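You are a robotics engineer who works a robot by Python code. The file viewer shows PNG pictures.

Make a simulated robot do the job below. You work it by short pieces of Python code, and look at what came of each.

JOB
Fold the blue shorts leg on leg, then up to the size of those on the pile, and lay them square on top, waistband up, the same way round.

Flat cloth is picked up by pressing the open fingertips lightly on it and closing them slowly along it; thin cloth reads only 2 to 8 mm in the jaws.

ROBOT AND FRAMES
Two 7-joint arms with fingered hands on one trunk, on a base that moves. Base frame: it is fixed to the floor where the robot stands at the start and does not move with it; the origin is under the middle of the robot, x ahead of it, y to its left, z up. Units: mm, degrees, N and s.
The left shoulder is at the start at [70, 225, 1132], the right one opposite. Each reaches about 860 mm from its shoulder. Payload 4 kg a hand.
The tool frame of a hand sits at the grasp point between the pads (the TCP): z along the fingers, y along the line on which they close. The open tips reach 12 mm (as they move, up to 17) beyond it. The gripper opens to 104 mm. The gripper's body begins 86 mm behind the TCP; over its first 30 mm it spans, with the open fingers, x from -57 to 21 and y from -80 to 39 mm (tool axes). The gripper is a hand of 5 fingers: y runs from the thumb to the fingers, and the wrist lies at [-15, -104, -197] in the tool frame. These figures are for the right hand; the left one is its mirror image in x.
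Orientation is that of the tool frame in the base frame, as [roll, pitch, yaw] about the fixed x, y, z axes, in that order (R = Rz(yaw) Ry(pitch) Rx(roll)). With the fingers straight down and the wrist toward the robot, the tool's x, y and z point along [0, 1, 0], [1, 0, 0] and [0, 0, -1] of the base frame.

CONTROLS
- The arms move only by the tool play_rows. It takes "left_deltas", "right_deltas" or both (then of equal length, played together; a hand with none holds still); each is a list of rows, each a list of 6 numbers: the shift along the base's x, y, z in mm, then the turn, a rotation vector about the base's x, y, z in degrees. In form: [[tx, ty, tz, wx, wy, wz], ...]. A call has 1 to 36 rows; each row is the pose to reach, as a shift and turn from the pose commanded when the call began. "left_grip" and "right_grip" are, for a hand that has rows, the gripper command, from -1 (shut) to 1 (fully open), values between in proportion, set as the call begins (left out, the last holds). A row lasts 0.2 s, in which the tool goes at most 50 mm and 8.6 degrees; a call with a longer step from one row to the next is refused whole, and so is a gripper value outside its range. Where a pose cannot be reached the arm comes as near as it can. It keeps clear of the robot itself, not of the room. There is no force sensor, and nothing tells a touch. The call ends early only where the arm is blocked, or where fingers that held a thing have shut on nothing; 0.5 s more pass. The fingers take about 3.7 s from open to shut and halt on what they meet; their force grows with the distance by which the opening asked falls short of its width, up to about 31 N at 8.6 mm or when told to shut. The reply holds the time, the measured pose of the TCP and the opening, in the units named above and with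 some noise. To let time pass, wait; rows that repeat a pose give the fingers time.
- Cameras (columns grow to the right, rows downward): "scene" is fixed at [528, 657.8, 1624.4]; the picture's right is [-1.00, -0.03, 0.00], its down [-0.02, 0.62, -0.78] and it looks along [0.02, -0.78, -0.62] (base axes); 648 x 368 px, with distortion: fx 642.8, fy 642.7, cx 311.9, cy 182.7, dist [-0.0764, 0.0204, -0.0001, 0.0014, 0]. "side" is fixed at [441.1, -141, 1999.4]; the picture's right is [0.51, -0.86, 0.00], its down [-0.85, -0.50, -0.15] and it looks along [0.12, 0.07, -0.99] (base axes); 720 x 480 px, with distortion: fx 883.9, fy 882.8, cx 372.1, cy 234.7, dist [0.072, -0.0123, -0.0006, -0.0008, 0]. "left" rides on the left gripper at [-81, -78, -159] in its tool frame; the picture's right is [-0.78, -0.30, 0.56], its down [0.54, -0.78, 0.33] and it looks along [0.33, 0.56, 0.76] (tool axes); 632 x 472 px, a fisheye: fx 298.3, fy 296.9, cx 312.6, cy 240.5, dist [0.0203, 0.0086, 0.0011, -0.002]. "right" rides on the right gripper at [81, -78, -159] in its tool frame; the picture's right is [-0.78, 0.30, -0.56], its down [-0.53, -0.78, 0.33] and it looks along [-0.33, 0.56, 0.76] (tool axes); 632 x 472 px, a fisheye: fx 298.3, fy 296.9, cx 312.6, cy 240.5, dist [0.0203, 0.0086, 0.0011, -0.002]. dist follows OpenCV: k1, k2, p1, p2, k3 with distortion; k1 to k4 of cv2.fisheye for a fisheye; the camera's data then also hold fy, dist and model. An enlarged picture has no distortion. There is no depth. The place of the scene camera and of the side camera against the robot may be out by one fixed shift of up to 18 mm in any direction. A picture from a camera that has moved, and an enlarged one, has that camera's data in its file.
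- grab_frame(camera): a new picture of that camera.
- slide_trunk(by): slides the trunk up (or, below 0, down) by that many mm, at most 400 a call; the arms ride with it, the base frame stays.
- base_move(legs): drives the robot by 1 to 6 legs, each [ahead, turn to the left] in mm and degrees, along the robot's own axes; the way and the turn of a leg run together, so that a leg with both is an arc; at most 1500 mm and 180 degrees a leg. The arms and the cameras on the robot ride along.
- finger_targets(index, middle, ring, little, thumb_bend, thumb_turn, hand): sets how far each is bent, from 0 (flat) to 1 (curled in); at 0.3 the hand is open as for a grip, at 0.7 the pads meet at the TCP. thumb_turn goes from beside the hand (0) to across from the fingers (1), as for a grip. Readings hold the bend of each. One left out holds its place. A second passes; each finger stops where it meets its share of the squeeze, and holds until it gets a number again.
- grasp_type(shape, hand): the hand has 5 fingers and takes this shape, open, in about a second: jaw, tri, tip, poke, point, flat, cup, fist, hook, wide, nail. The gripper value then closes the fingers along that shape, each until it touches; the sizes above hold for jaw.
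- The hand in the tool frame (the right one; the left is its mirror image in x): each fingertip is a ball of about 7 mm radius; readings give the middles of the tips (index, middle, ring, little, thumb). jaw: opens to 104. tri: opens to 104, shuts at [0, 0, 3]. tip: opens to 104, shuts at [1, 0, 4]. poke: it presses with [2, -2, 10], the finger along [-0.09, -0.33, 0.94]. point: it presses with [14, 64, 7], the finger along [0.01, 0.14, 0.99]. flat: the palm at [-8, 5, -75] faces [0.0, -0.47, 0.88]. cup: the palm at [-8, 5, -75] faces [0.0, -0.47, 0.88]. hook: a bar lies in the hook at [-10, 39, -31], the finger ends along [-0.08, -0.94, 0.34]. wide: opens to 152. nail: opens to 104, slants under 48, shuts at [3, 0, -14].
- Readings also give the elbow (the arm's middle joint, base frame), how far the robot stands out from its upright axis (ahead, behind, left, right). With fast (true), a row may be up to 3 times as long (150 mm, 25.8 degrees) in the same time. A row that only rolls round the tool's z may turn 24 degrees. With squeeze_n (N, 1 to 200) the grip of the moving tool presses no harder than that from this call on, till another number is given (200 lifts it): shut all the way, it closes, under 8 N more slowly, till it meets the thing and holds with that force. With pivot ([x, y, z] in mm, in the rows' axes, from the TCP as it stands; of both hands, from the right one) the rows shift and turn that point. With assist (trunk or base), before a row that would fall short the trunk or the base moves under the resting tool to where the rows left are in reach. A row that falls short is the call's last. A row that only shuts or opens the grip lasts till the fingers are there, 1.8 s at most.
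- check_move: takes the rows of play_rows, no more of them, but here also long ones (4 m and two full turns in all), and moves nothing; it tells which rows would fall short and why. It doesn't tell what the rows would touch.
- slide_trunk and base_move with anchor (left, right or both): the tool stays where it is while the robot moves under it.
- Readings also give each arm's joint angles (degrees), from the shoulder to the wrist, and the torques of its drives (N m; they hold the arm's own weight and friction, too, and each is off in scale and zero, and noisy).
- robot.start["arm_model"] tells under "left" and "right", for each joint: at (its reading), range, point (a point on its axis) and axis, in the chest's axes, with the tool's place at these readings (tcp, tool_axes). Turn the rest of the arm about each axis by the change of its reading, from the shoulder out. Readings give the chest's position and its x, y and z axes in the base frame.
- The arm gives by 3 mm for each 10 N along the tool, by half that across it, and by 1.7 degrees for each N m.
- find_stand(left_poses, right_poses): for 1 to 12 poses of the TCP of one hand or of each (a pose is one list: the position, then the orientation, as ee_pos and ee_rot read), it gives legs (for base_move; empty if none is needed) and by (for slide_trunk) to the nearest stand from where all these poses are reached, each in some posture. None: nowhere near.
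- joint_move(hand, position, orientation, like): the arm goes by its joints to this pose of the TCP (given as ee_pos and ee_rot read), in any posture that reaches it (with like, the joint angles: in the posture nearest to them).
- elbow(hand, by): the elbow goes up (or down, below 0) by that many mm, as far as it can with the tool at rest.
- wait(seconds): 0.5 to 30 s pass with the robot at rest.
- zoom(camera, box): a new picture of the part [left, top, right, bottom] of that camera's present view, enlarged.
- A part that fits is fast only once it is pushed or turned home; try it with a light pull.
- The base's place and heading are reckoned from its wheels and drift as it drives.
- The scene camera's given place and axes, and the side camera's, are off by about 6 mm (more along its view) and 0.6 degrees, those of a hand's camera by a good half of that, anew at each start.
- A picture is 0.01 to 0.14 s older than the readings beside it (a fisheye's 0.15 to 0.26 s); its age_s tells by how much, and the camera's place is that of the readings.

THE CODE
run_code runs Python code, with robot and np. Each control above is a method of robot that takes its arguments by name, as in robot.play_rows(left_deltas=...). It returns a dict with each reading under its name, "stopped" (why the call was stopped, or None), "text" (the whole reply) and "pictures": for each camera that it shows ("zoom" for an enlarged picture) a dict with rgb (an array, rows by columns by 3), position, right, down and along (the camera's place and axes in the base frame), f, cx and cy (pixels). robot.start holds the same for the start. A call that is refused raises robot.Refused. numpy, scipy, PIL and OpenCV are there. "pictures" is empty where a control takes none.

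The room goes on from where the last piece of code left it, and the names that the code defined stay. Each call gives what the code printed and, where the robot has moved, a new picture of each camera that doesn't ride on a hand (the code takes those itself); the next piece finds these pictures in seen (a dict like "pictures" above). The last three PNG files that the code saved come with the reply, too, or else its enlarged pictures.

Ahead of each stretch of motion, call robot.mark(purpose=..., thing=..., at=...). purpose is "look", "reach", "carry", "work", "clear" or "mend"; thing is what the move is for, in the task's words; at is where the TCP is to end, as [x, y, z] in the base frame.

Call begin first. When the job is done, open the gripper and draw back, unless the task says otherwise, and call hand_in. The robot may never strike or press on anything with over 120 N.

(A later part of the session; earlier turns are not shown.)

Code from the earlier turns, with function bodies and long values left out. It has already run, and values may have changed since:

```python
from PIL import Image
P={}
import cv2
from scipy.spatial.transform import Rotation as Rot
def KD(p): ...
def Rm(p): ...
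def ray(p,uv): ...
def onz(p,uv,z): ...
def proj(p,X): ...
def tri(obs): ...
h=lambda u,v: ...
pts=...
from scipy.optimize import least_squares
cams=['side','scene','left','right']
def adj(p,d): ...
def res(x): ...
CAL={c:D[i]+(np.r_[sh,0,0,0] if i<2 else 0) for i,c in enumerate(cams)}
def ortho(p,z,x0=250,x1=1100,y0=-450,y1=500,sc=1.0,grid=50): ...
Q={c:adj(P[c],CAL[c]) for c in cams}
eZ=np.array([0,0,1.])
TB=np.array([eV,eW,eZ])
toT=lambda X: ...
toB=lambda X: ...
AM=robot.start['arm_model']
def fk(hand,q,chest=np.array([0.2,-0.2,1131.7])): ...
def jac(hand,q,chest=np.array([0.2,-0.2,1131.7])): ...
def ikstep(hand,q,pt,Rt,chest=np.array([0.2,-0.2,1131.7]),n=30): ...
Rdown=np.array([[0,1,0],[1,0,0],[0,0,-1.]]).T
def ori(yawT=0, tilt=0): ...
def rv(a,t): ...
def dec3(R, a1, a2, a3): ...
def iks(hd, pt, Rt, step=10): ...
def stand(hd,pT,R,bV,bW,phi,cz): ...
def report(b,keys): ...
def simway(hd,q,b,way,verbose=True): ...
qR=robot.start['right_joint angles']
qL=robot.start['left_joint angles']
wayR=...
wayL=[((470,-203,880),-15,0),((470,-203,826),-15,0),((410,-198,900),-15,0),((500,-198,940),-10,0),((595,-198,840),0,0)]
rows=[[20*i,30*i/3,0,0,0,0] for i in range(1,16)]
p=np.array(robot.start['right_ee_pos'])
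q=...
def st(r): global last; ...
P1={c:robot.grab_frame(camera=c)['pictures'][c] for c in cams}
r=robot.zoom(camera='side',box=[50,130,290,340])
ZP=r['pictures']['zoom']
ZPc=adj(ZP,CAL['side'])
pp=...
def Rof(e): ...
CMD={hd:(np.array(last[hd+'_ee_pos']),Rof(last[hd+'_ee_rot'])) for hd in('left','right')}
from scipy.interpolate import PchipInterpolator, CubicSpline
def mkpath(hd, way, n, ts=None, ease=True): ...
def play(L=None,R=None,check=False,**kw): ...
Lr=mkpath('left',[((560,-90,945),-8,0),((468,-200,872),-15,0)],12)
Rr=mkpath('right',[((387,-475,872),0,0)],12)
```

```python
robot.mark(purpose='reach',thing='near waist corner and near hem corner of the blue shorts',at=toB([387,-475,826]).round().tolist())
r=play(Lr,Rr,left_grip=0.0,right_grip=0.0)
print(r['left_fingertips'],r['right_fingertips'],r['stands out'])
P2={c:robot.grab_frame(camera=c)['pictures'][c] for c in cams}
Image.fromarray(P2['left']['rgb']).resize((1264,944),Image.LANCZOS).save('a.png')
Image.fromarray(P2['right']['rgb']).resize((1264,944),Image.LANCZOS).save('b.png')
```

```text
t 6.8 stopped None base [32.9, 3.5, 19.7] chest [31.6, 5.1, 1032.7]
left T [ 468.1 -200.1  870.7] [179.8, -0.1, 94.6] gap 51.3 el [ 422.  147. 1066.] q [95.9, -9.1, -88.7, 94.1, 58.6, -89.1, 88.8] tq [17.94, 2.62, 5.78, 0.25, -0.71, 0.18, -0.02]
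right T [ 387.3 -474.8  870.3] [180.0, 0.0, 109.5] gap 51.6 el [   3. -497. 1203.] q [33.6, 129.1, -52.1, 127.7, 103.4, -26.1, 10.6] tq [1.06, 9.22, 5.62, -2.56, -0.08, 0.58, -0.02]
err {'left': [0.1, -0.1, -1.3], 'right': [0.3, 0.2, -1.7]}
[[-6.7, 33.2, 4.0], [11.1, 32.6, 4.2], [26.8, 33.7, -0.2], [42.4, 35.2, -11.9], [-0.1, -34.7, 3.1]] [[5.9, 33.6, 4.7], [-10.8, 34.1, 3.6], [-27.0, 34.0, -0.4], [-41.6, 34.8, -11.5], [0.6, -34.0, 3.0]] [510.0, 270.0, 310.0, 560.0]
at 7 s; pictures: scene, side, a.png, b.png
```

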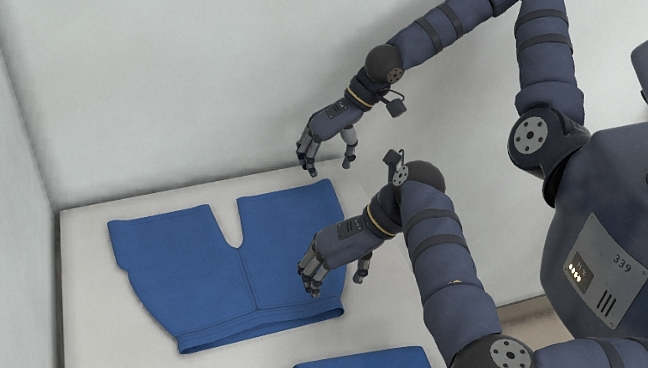

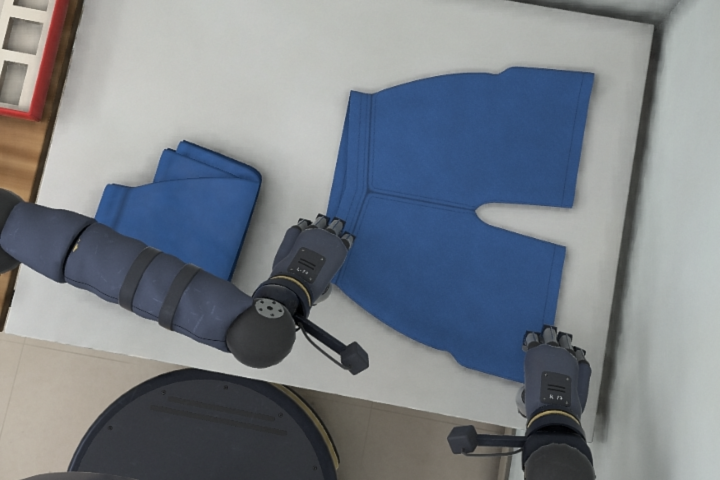

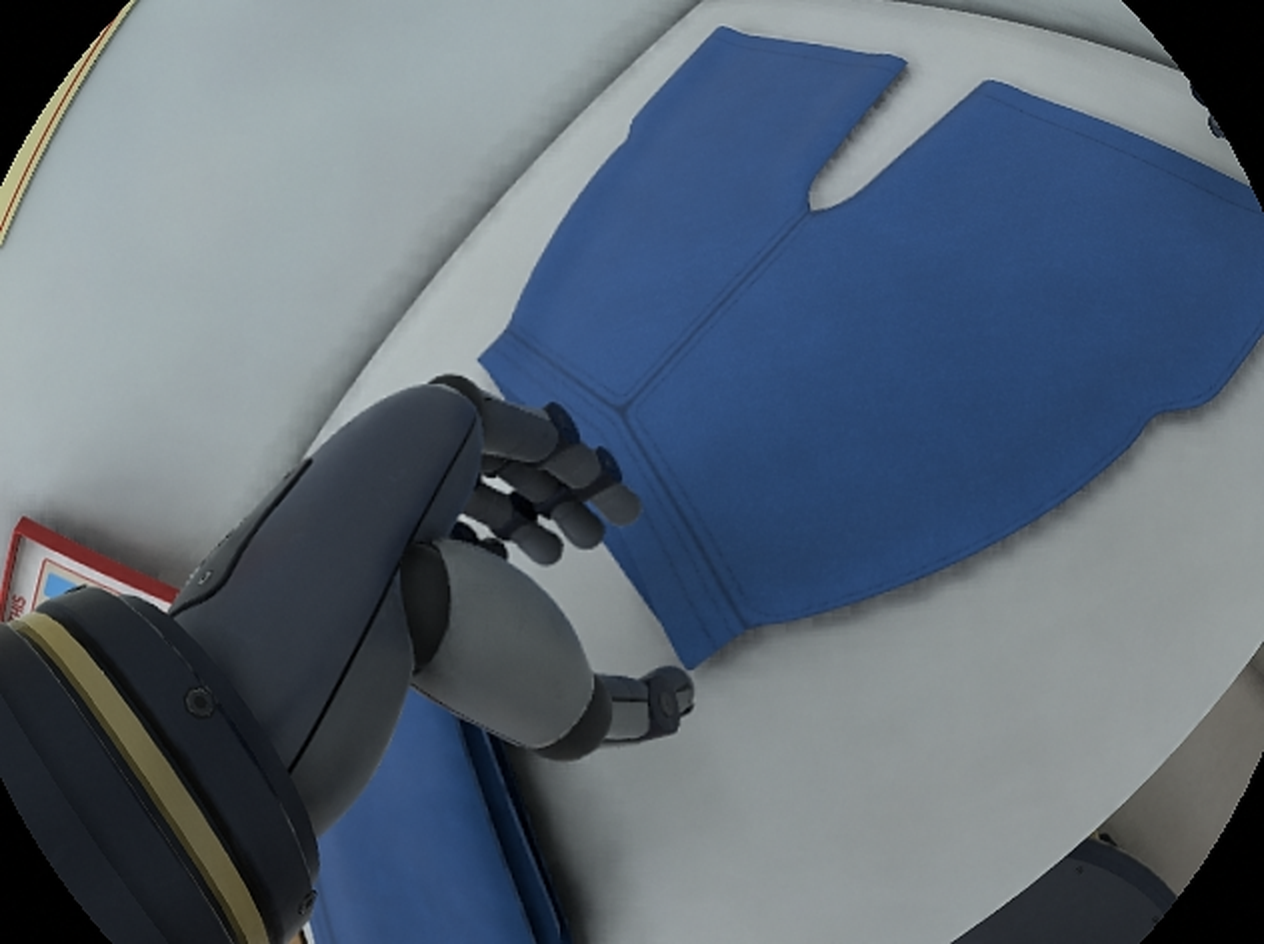

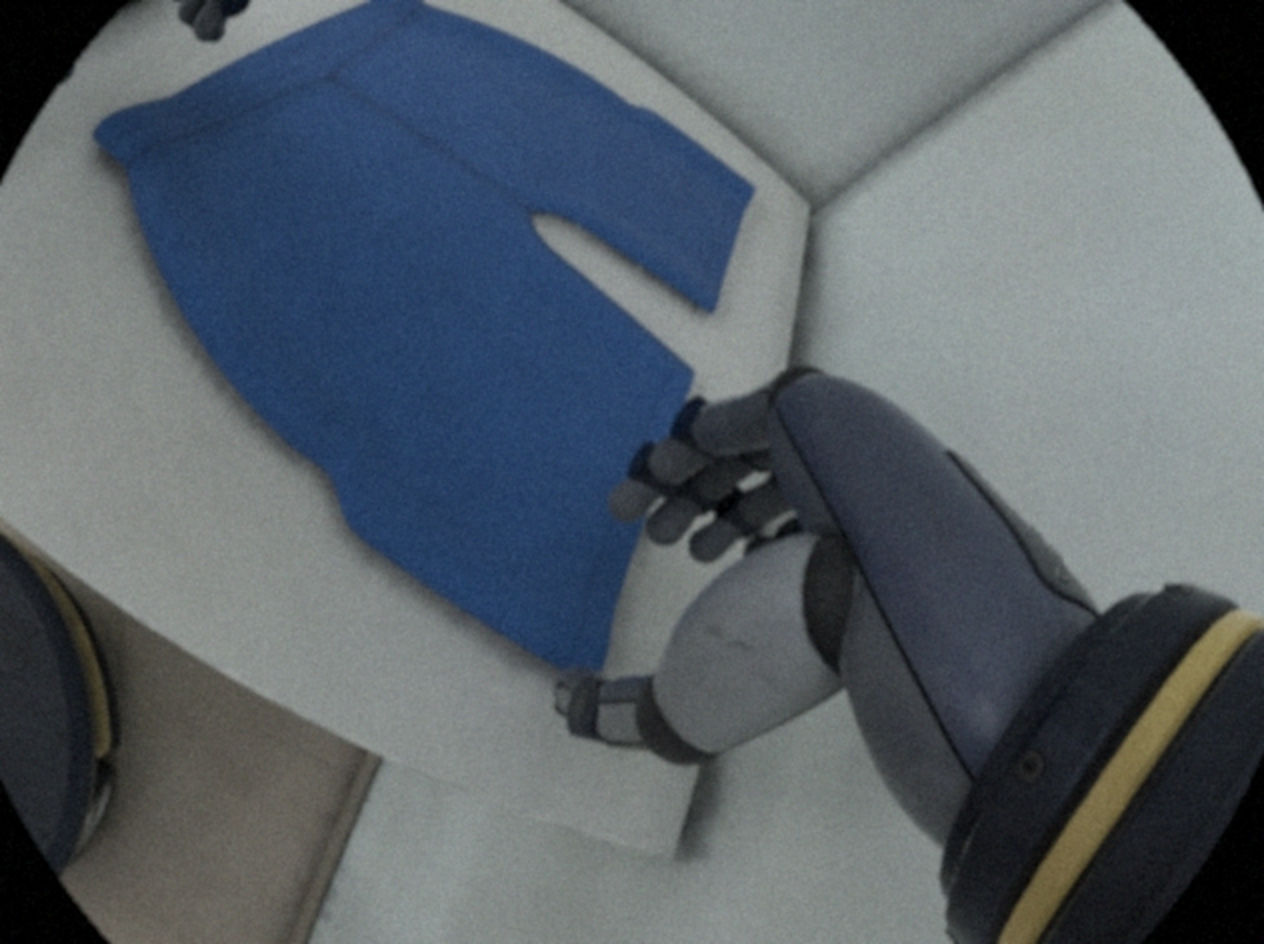

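```python
obs=[] # (cam,pic,moved,name,uv)
for k,o in pts.items():
    for c,uv in o.items():obs.append((c,P[c],0,k,uv))
def add(c,p,d):
    for k,uv in d.items():obs.append((c,p,1,k,uv))
add('left',P1['left'],dict(farwaist=h(1082,319),pile_wb_far=h(791,900),pile_hem1=h(862,742),pile_hem2=h(884,697),pile_fold_far=h(1137,637)))
add('right',P1['right'],dict(farwaist=h(377,208),nearwaist=h(77,558),crotch=h(541,549),seamT=h(313,402),pile_fold_far=h(85,232)))
add('left',P2['left'],dict(farwaist=h(478,359),nearwaist=h(691,669),crotch=h(812,210),seamT=h(622,409),farhem_out=h(720,27),farhem_in=h(907,61),nearhem_in=h(987,81)))
add('right',P2['right'],dict(nearwaist=h(94,134),seamT=h(330,76),farhem_out=h(754,188),farhem_in=h(714,310),nearhem_in=h(694,372),tablecorner=h(810,208),nearcorner=h(675,858),crotch=h(532,216)))
add('side',ZP,dict(pile_wb_far=(217,125),pile_hem1=(348,43),pile_hem2=(382,26),pile_fold_far=(561,117)))
add('side',P1['side'],dict(nearcorner=(593,441)))
add('scene',P1['scene'],dict(nearcorner=(343,158)))
obs.append(('right',P['right'],0,'nearcorner',h(528,715)))
names=sorted({o[3] for o in obs})
X0=np.array([tri([(o[1],o[4]) for o in obs if o[3]==k])[0] for k in names])
def cadj(c,p,x,moved=1):
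    # result in the odometry frame after the base move
    i=cams.index(c);d=x[3+6*i:9+6*i].copy();q=dict(p)
    if i<2:
        d[:3]+=x[:3];return adj(p,d)
    M=Rm(p);q=adj(p,np.r_[M.T@d[:3],M.T@d[3:]])
    if not moved:
        R=rv(eZ,np.radians(x[29]));q['position']=R@q['position']+[x[27],x[28],0]
        for k in('right','down','along'):q[k]=R@q[k]
    return q
def res(x):
    X=x[30:].reshape(-1,3);r=list(x[:3]/9)
    for i in range(4):
        s=(4,0.4) if i<2 else (2.2,0.22)
        r+=list(x[3+6*i:6+6*i]/s[0])+list(x[6+6*i:9+6*i]/s[1])
    r+=[x[27]/3,x[28]/3,x[29]/0.4]
    for c,p,m,k,uv in obs:r+=list((proj(cadj(c,p,x,m),X[names.index(k)])[0]-uv)/0.8)
    r.append((X[names.index('nearcorner'),2]-X[names.index('tablecorner'),2])/0.5)
    return np.array(r)
s=least_squares(res,np.r_[np.zeros(30),X0.ravel()],loss='soft_l1');XC=s.x[:30]
print(s.cost,np.round(XC,2).tolist())
cov=np.linalg.inv(s.jac.T@s.jac);sd=np.sqrt(np.diag(cov))[30:].reshape(-1,3)
for k,X,e in zip(names,s.x[30:].reshape(-1,3),sd):print(k,toT(X),e)
C=lambda c,p:cadj(c,p,XC)
r=robot.zoom(camera='left',box=[270,250,410,390]); Image.fromarray(r['pictures']['zoom']['rgb']).save('a.png')
r=robot.zoom(camera='scene',box=[240,270,380,360]); Image.fromarray(r['pictures']['zoom']['rgb']).save('b.png')
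```

```text
34.00524516342463 [-1.52, 1.61, 7.34, -2.85, 0.41, 2.01, -0.13, 0.31, -0.28, 2.35, -0.09, -0.68, 0.44, 0.71, 0.37, -0.44, 0.09, -0.64, 0.02, -0.16, -0.1, 1.07, 1.0, 2.39, -0.01, 0.27, -0.16, -0.81, 0.38, -0.03]
crotch [ 590.6 -377.4  807.4] [2.2 2.  2.5]
farhem_in [ 619.9 -505.8  813.1] [2.7 2.1 2.9]
farhem_out [ 810.5 -505.5  815.8] [2.8 2.3 2.8]
farwaist [ 724.6 -177.3  812.6] [2.2 2.  2.3]
nearcorner [ 314.2 -582.3  805.9] [2.1 2.4 2.9]
nearhem_in [ 564.1 -507.5  809.8] [2.4 2.  2.5]
nearhem_out [ 371.3 -507.4  818.8] [2.2 2.2 3.7]
nearwaist [ 457.9 -179.4  813.1] [1.8 1.8 2.3]
pile_fold_far [568.  -83.9 851.3] [1.9 1.8 2.5]
pile_hem1 [587.5  47.2 852. ] [1.9 2.8 8.5]
pile_hem2 [601.7  30.3 849.6] [2.  2.5 8. ]
pile_wb_far [527.  113.8 842.9] [1.9 2.4 4.5]
seamT [ 589.4 -229.1  809.9] [2.  1.9 2.3]
tablecorner [ 899.7 -577.9  805.9] [3.4 2.6 2.9]
at 7 s; pictures: a.png, b.png
```

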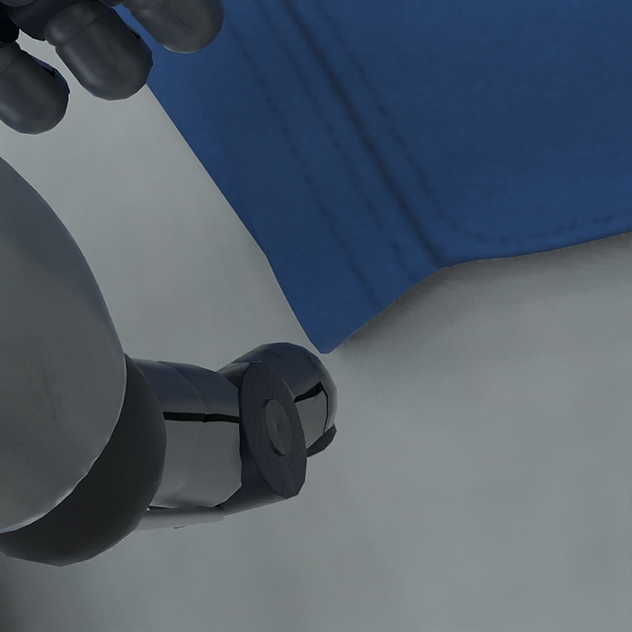

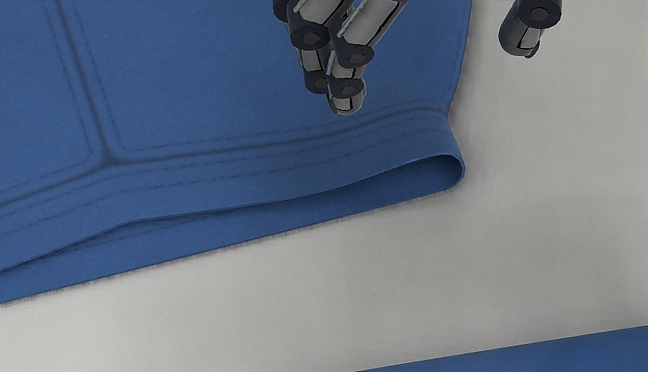

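```python
def force(r,hd):
    # joint torques -> rough wrench at the TCP (includes the arm's weight; use differences)
    J=jac(hd,r[hd+'_joint angles'],np.zeros(3));J[:3]/=1000
    return J,np.array(r[hd+'_joint torques'])
def dforce(r1,r0):
    for hd in('left','right'):
        J,t1=force(r1,hd);_,t0=force(r0,hd)
        print(hd,'dF',np.linalg.lstsq(J[:3].T,t1-t0,rcond=None)[0],'dtq',t1-t0)
r0=last
r=play(mkpath('left',[((468,-201,819),-15,0)],6),mkpath('right',[((385,-478,819),0,0)],6))
dforce(r,r0);print(r['left_fingertips'],r['right_fingertips'])
def snap(l=True,rr=True,box=[230,200,430,400]):
    global PP
    PP={c:robot.grab_frame(camera=c)['pictures'][c] for c in cams}
    if l: Image.fromarray(robot.zoom(camera='left',box=box)['pictures']['zoom']['rgb']).save('a.png')
    if rr: Image.fromarray(robot.zoom(camera='right',box=[632-box[2],box[1],632-box[0],box[3]])['pictures']['zoom']['rgb']).save('b.png')
snap()
Image.fromarray(robot.zoom(camera='scene',box=[260,260,400,350])['pictures']['zoom']['rgb']).save('c.png')
```

```text
t 8.7 stopped None base [32.9, 3.5, 19.7] chest [31.4, 4.9, 1032.6]
left T [ 468.1 -201.3  817.7] [179.8, -0.1, 94.6] gap 51.3 el [ 424.  145. 1036.] q [90.7, -9.5, -93.7, 94.2, 53.1, -86.2, 91.3] tq [18.05, 1.04, 5.97, 0.28, -0.6, 0.07, -0.07]
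right T [ 385.5 -477.6  817.5] [180.0, -0.1, 109.5] gap 51.6 el [  30. -509. 1197.] q [27.1, 125.6, -56.8, 127.8, 87.2, -17.2, 22.5] tq [1.74, 10.27, 5.37, -1.77, -0.13, 0.54, -0.04]
err {'left': [0.1, -0.3, -1.3], 'right': [0.5, 0.4, -1.5]}
left dF [-0.9 -1.9  0. ] dtq [ 0.1 -1.6  0.2  0.   0.1 -0.1 -0.1]
right dF [-4.3  1.1  4.4] dtq [ 0.7  1.  -0.2  0.8 -0.1 -0.  -0. ]
[[-6.7, 33.2, 4.0], [11.1, 32.6, 4.2], [26.8, 33.7, -0.2], [42.4, 35.2, -11.9], [-0.1, -34.7, 3.1]] [[5.9, 33.6, 4.7], [-10.8, 34.1, 3.6], [-27.0, 34.0, -0.4], [-41.6, 34.8, -11.5], [0.6, -34.0, 3.0]]
at 9 s; pictures: scene, side, a.png, b.png, c.png
```

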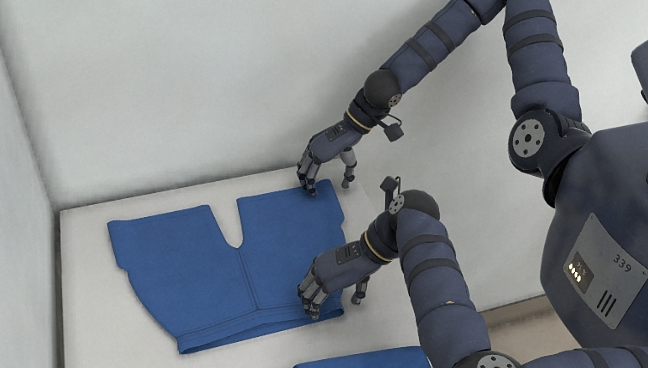

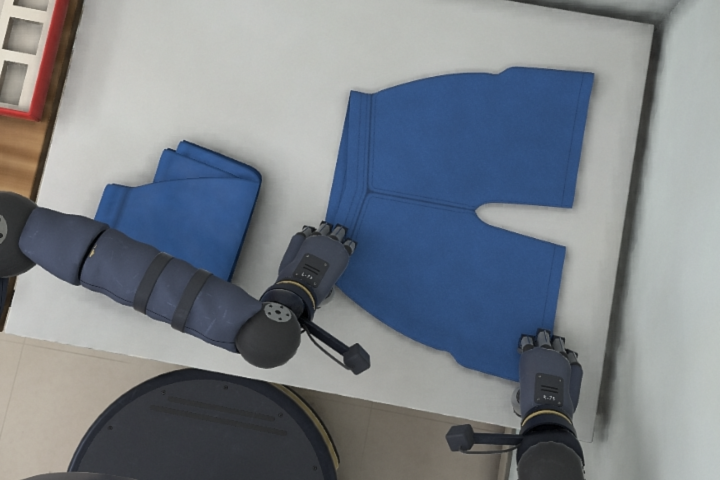

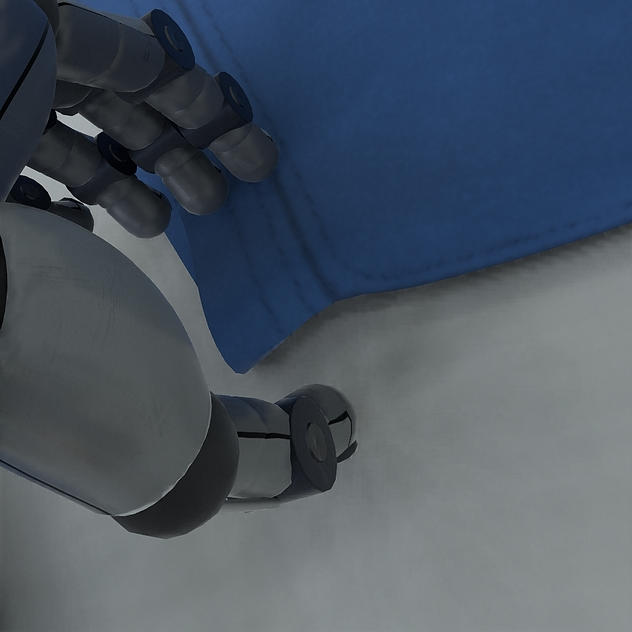

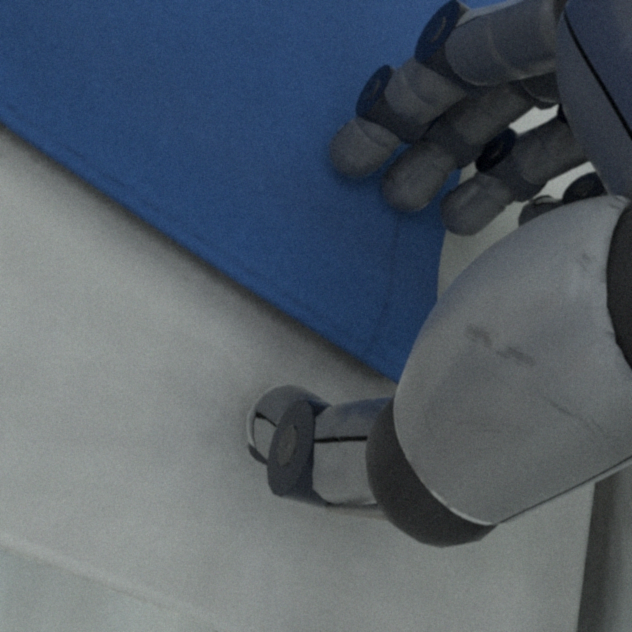

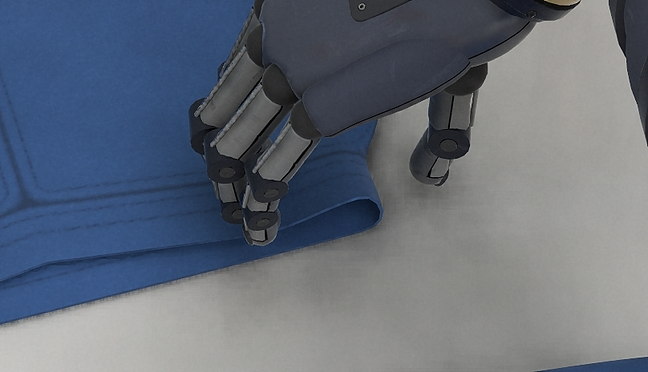

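```python
r0=last
d=np.array([[0,0,-2,0,0,0],[0,0,-4,0,0,0.]])
r=play(d,d);dforce(r,r0);print(r['left_fingertips'],r['right_fingertips'],r['left_bend'],r['right_bend'])
snap()
Image.fromarray(robot.zoom(camera='scene',box=[260,260,400,350])['pictures']['zoom']['rgb']).save('c.png')
```

```text
t 9.3 stopped None base [32.9, 3.5, 19.7] chest [31.2, 4.9, 1032.7]
left T [ 468.4 -201.2  814.5] [179.7, -0.1, 94.6] gap 51.3 el [ 424.  146. 1034.] q [90.4, -9.4, -94.0, 94.2, 52.7, -86.0, 91.4] tq [17.79, 1.89, 5.63, 0.83, -0.46, -0.07, -0.07]
right T [ 385.7 -477.6  813.9] [179.9, -0.1, 109.5] gap 51.3 el [  31. -511. 1195.] q [26.9, 125.1, -57.1, 127.7, 85.4, -16.9, 23.9] tq [2.05, 10.68, 4.33, -1.5, -0.14, 0.52, -0.01]
err {'left': [0.4, -0.2, -0.5], 'right': [0.7, 0.4, -1.1]}
left dF [-1.   2.6  0.3] dtq [-0.3  0.8 -0.3  0.5  0.1 -0.1  0. ]
right dF [-2.4 -0.   0.9] dtq [ 0.3  0.4 -1.   0.3 -0.  -0.   0. ]
[[-6.7, 33.2, 4.0], [11.1, 32.6, 4.2], [26.8, 33.7, -0.2], [42.4, 35.2, -11.9], [-0.1, -34.7, 3.1]] [[5.9, 33.6, 4.7], [-10.8, 34.1, 3.6], [-27.0, 34.0, -0.4], [-41.6, 34.8, -11.5], [0.6, -34.0, 3.0]] [0.5, 0.5, 0.5, 0.5, 0.5, 1.0] [0.5, 0.5, 0.5, 0.5, 0.5, 1.0]
at 9 s; pictures: scene, side, a.png, b.png, c.png
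```

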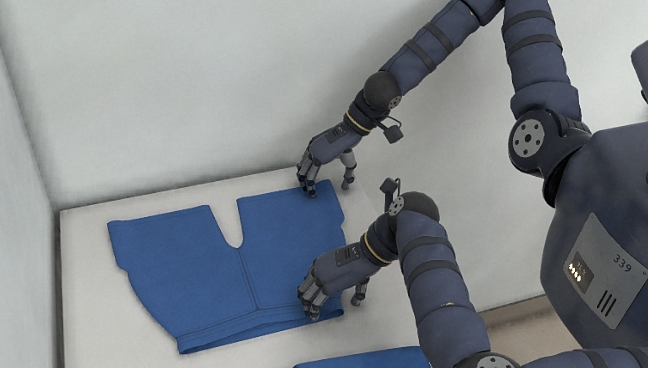

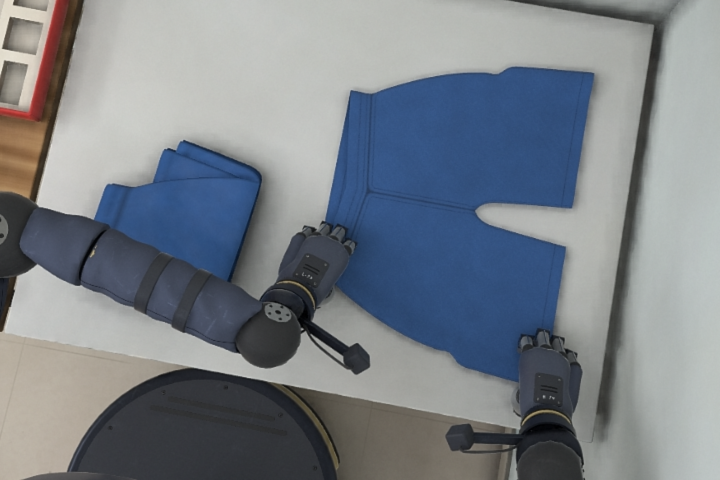

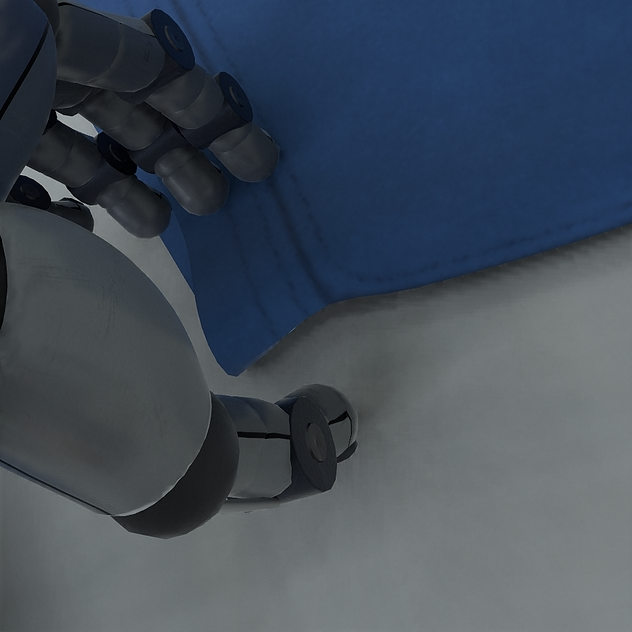

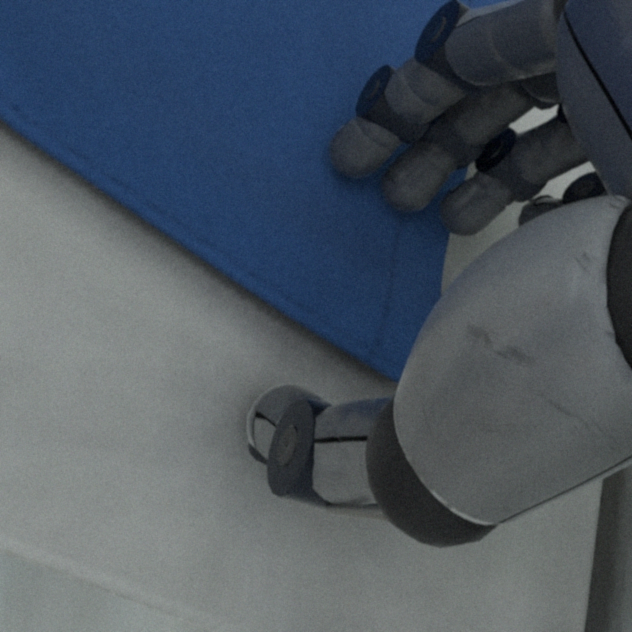

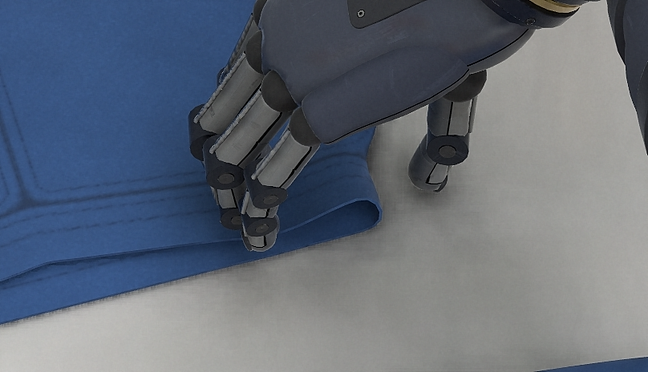

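```python
r1=last
r=play(d,d);dforce(r,r1);print(r['left_fingertips'],r['right_fingertips'],r['left_bend'],r['right_bend'])
snap()
Image.fromarray(robot.zoom(camera='scene',box=[260,260,400,350])['pictures']['zoom']['rgb']).save('c.png')
```

```text
t 10.2 stopped None base [32.9, 3.5, 19.7] chest [30.6, 5.4, 1032.0]
left T [ 468.3 -201.4  813. ] [179.3, 0.0, 94.6] gap 51.9 el [ 423.  146. 1021.] q [88.2, -9.4, -92.6, 94.3, 50.4, -87.5, 90.5] tq [14.77, 1.16, 3.77, 1.09, 0.26, -0.19, -0.07]
right T [ 385.8 -477.6  812.7] [179.6, 0.1, 109.5] gap 51.9 el [  33. -509. 1196.] q [26.1, 125.3, -57.1, 127.7, 84.0, -15.8, 25.2] tq [1.11, 9.31, 3.06, -1.1, -0.08, 0.08, -0.06]
err {'left': [0.3, -0.4, 2.0], 'right': [0.8, 0.4, 1.7]}
left dF [-1.  -1.1 -6.8] dtq [-3.  -0.7 -1.9  0.3  0.7 -0.1  0. ]
right dF [ 1.   0.2 -5. ] dtq [-0.9 -1.4 -1.3  0.4  0.1 -0.4 -0. ]
[[-6.7, 33.2, 4.0], [10.7, 33.7, 2.8], [26.8, 33.7, -0.2], [42.4, 35.2, -11.9], [-0.1, -34.7, 3.1]] [[5.9, 33.6, 4.7], [-10.9, 32.9, 3.3], [-27.0, 34.0, -0.4], [-41.6, 34.8, -11.5], [0.6, -34.0, 3.0]] [0.5, 0.51, 0.5, 0.5, 0.5, 1.0] [0.5, 0.5, 0.5, 0.5, 0.5, 1.0]
at 10 s; pictures: scene, side, a.png, b.png, c.png
```

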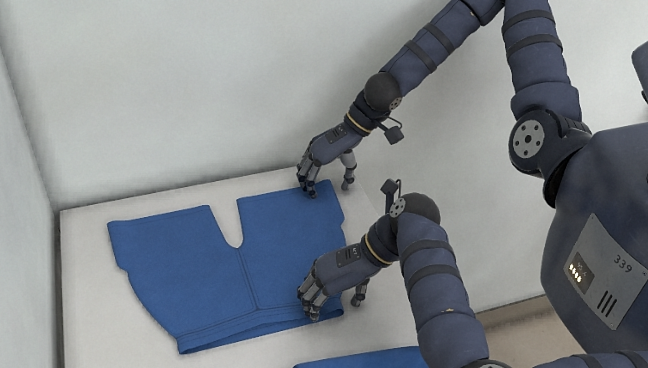

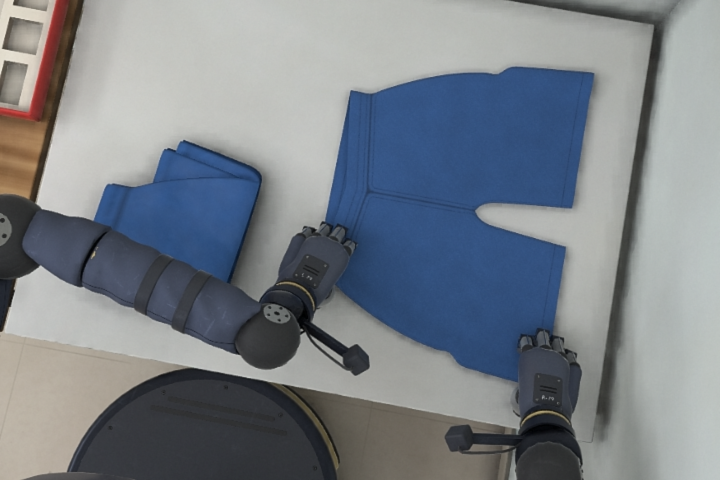

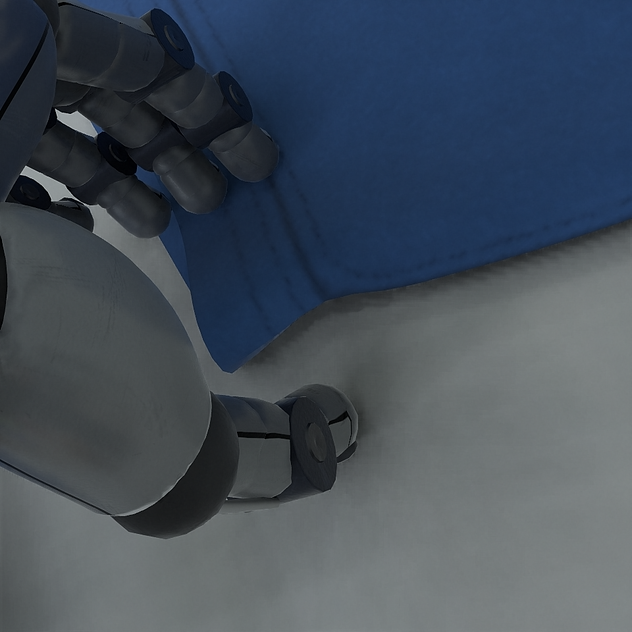

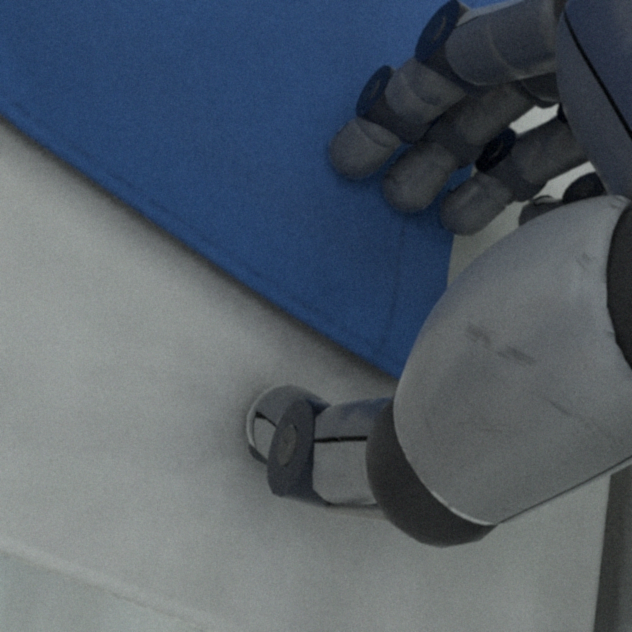

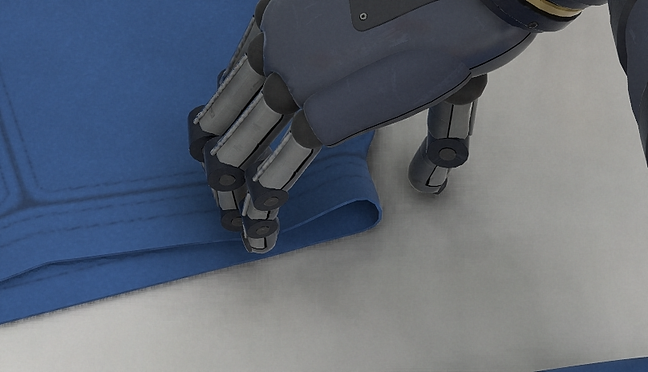

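```python
r1=last
s_=np.minimum(np.arange(1,13)/9,1)[:,None]
yl=CMD['left'][1][:,1];yr=CMD['right'][1][:,1]
Lr=s_*np.r_[yl*12+[0,0,1],0,0,0];Rr=s_*np.r_[yr*12+[0,0,1],0,0,0]
r=play(Lr,Rr,left_grip=-1,right_grip=-1);dforce(r,r1);print(r['left_fingertips'],r['right_fingertips'],r['left_bend'],r['right_bend'])
snap()
Image.fromarray(robot.zoom(camera='scene',box=[260,260,400,350])['pictures']['zoom']['rgb']).save('c.png')
```

```text
t 13.1 stopped None base [32.9, 3.5, 19.7] chest [30.2, 5.5, 1031.7]
left T [ 479.5 -204.3  814.7] [179.5, 0.1, 94.6] gap 0.0 el [ 424.  145. 1021.] q [88.2, -9.6, -92.2, 91.7, 50.7, -86.4, 88.4] tq [15.0, 1.73, 3.59, 1.02, 0.2, -0.18, -0.12]
right T [ 398.3 -476.9  814.8] [179.5, 0.1, 109.5] gap 0.0 el [  39. -515. 1189.] q [25.3, 123.4, -54.3, 126.3, 84.2, -17.9, 25.8] tq [0.13, 9.55, 2.46, -1.17, -0.06, -0.37, -0.09]
err {'left': [-0.1, -0.2, 2.7], 'right': [1.3, 1.1, 2.8]}
left dF [0.4 0.8 0.2] dtq [ 0.2  0.6 -0.2 -0.1 -0.1  0.  -0. ]
right dF [-1.5 -0.8 -1.1] dtq [-1.   0.2 -0.6 -0.1  0.  -0.5 -0. ]
[[-5.7, 5.6, 4.4], [8.5, 8.2, 3.8], [26.6, 0.2, 1.1], [43.5, 2.2, -11.6], [-1.1, -8.9, 4.3]] [[6.9, 8.4, 5.7], [-11.1, 7.8, 3.9], [-29.0, 0.5, 0.0], [-41.8, 2.4, -12.2], [0.0, -6.9, 3.6]] [0.67, 0.69, 0.71, 0.72, 0.7, 1.0] [0.66, 0.68, 0.72, 0.72, 0.7, 1.0]
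at 14 s; pictures: scene, side, a.png, b.png, c.png
```

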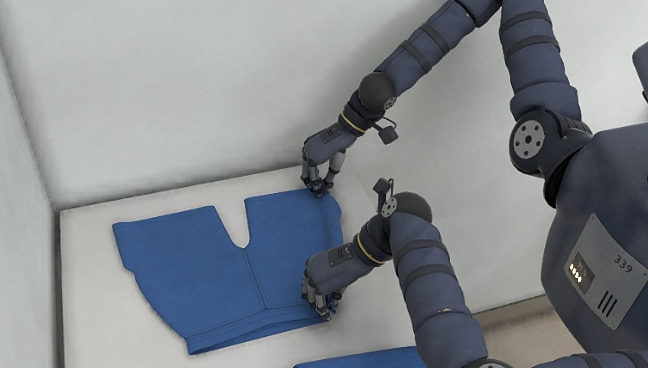

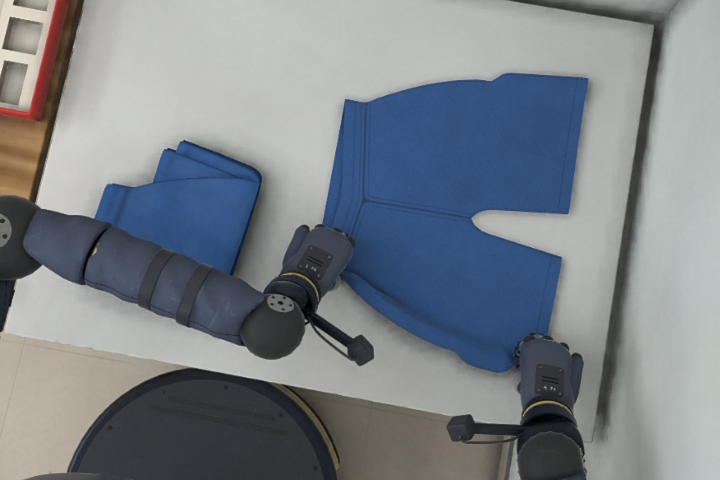

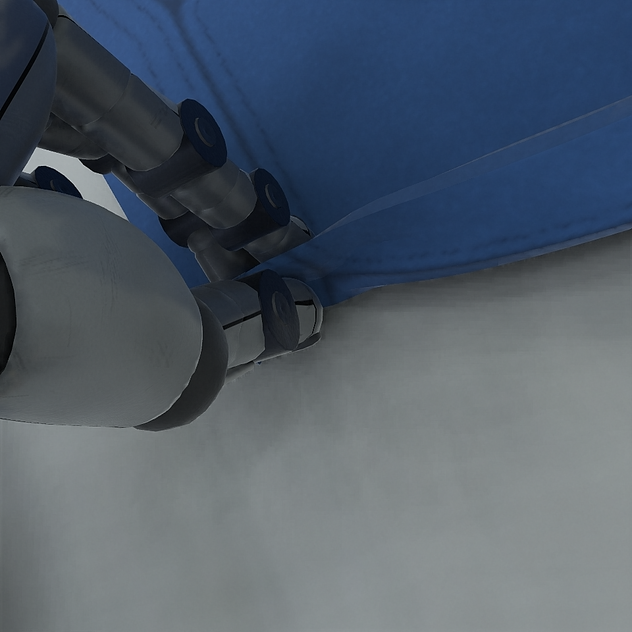

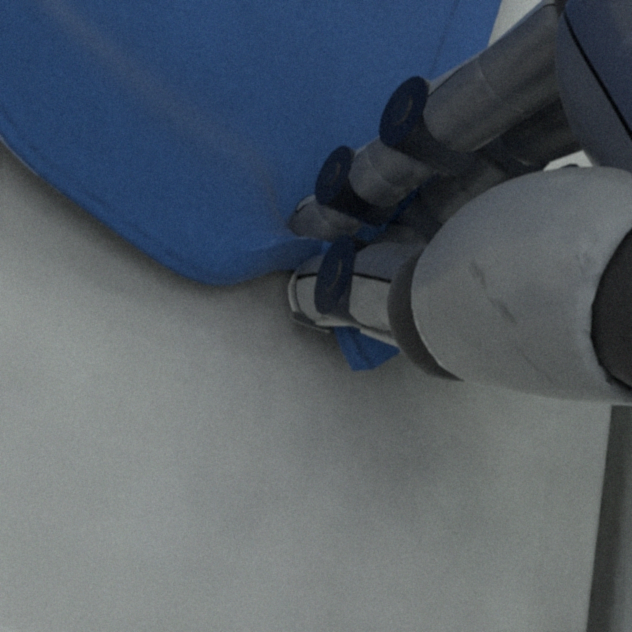

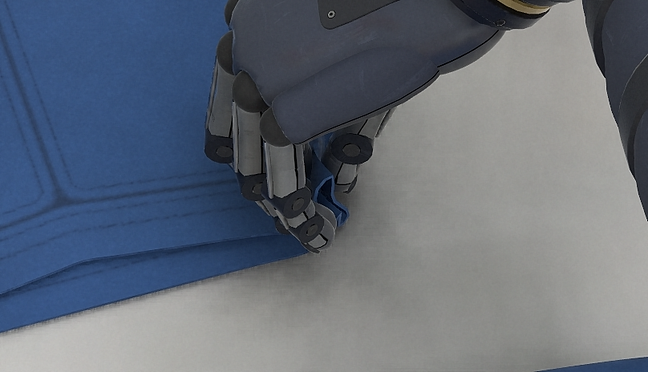

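```python
robot.mark(purpose='work',thing='near leg of the blue shorts: fold it onto the far leg',at=toB([680,-468,825]).round().tolist())
Lr=mkpath('left',[((455,-201,838),-15,0),((408,-195,866),-15,0)],10,ts=[0.4,1])
Rr=mkpath('right',[((378,-474,857),0,0),((338,-468,912),0,0)],10,ts=[0.4,1])
play(Lr,Rr,check=True)
r=play(Lr,Rr)
snap(box=[130,60,530,420])
Image.fromarray(robot.zoom(camera='scene',box=[120,140,440,368])['pictures']['zoom']['rgb']).save('c.png')
```

```text
every row is in reach
left fingertips at the last pose, as now bent (base frame): [[456.0, -53.0, 860.0], [457.0, -38.0, 861.0], [448.0, -21.0, 864.0], [448.0, -5.0, 877.0], [441.0, -50.0, 861.0]]
right fingertips at the last pose, as now bent (base frame): [[483.0, -317.0, 905.0], [484.0, -331.0, 906.0], [484.0, -355.0, 911.0], [491.0, -367.0, 923.0], [470.0, -326.0, 907.0]]
t 16.3 stopped None base [32.9, 3.5, 19.7] chest [31.5, 4.7, 1031.6]
left T [ 407.9 -195.5  864.4] [179.8, -0.1, 94.6] gap 0.0 el [ 420.  137. 1064.] q [95.7, -11.0, -88.5, 103.3, 58.8, -95.1, 98.1] tq [17.8, 2.25, 6.08, -0.56, -0.53, -0.33, -0.15]
right T [ 338.  -467.1  910.5] [180.0, -0.1, 109.5] gap 0.0 el [ -64. -464. 1198.] q [47.4, 137.8, -56.1, 132.7, 114.3, -34.6, 0.2] tq [-1.42, 7.66, 5.55, -3.63, 0.05, 0.6, -0.11]
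err {'left': [-0.1, -0.5, -1.6], 'right': [-0.0, 0.9, -1.5]}
at 17 s; pictures: scene, side, a.png, b.png, c.png
```

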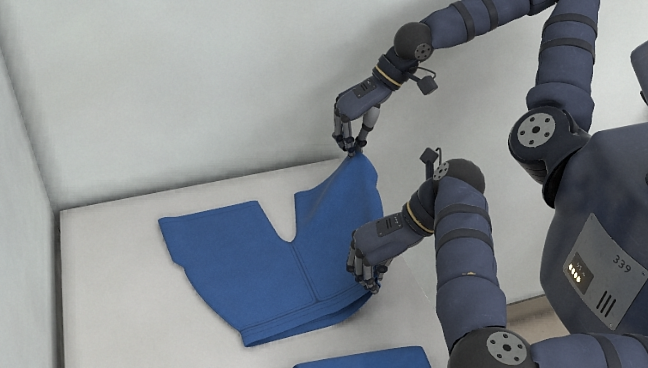

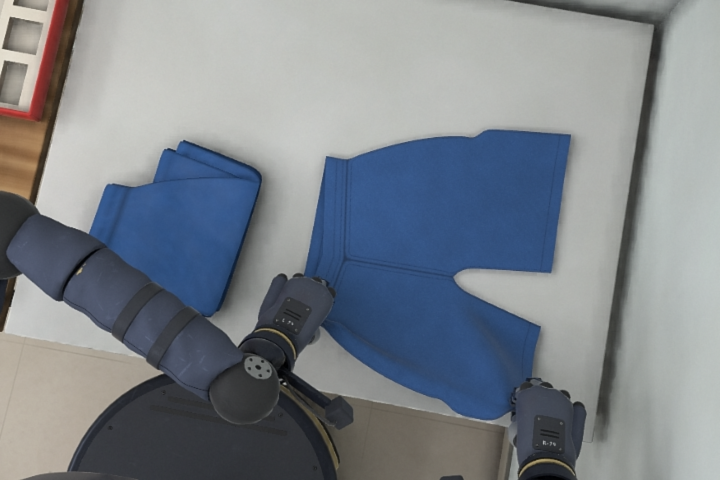

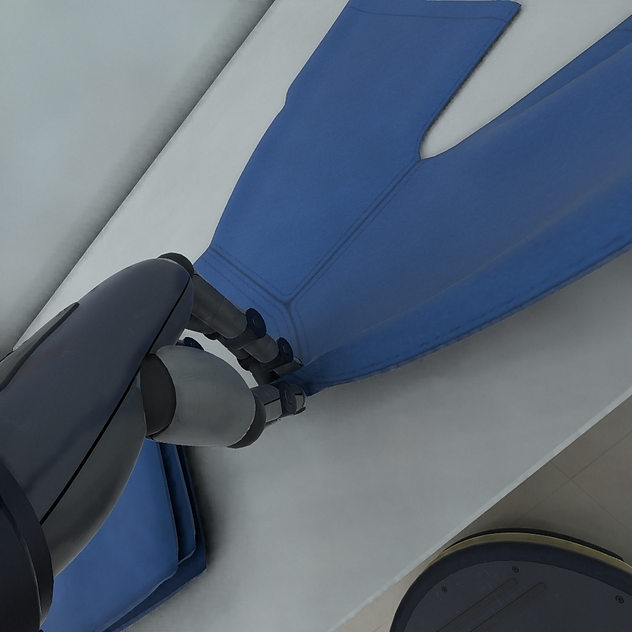

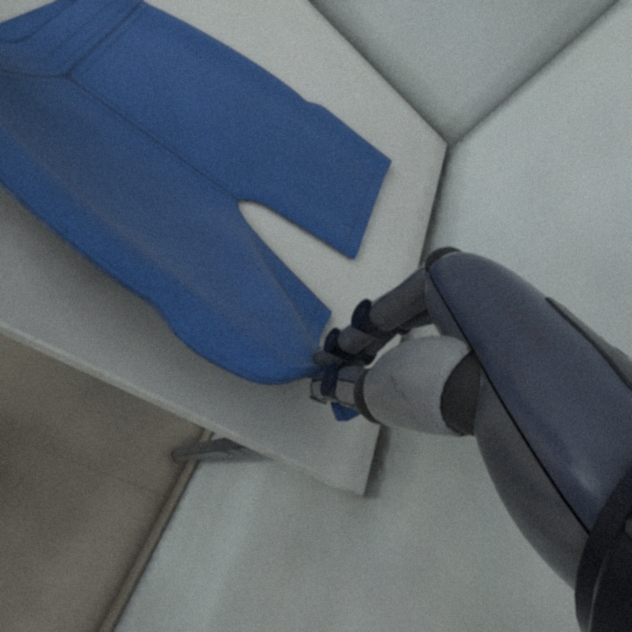

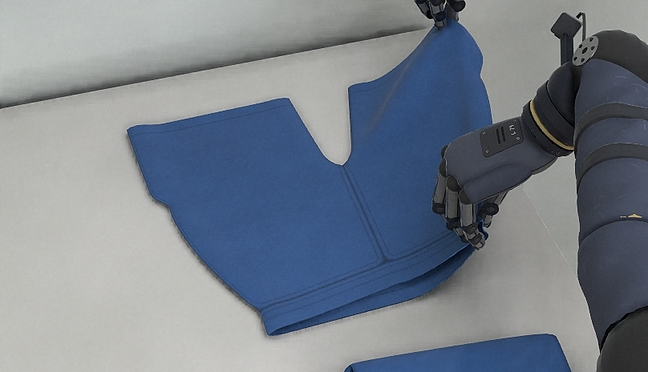

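```python
def orthoT(p,z,V0=290,V1=830,W0=-600,W1=200,sc=1.5,grid=50):
    vs=np.arange(V1,V0,-1/sc);ws=np.arange(W1,W0,-1/sc)
    WW,VV=np.meshgrid(ws,vs)
    uv=proj(p,toB(np.c_[VV.ravel(),WW.ravel(),np.full(VV.size,z)])).reshape(VV.shape+(2,)).astype(np.float32)
    im=cv2.remap(np.ascontiguousarray(p['rgb']),uv[...,0],uv[...,1],cv2.INTER_CUBIC)
    ov=im.copy()
    for x in range(int(np.ceil(V0/grid))*grid,int(V1),grid):
        v=int(round((V1-x)*sc));cv2.line(ov,(0,v),(im.shape[1],v),(255,255,0),1);cv2.putText(im,str(x),(2,v-2),0,0.45,(255,0,0),1)
    for y in range(int(np.ceil(W0/grid))*grid,int(W1),grid):
        u=int(round((W1-y)*sc));cv2.line(ov,(u,0),(u,im.shape[0]),(255,255,0),1);cv2.putText(im,str(y),(u+2,12),0,0.45,(255,0,0),1)
    return cv2.addWeighted(im,0.8,ov,0.2,0)
Image.fromarray(orthoT(C('side',PP['side']),809)).save('a.png')
print(toT(onz(C('side',PP['side']),[(326,155),(571,134),(551,272),(453,276),(346,259)],809)))
print(toT(onz(C('side',P['side']),[(351,91),(594.5,73),(572.5,208),(475,210),(369.5,191),(315,278),(545,388),(566,246.5)],809)))
```

```text
[[ 628.7 -160.5  809. ]
 [ 721.2 -488.8  809. ]
 [ 526.  -492.7  809. ]
 [ 495.7 -363.1  809. ]
 [ 491.3 -215.5  809. ]]
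[[ 725.1 -177.2  809. ]
 [ 813.4 -506.8  809. ]
 [ 618.7 -507.4  809. ]
 [ 591.1 -376.8  809. ]
 [ 590.1 -229.3  809. ]
 [ 457.8 -179.1  809. ]
 [ 371.1 -509.3  809. ]
 [ 564.4 -507.1  809. ]]
at 17 s; pictures: a.png
```

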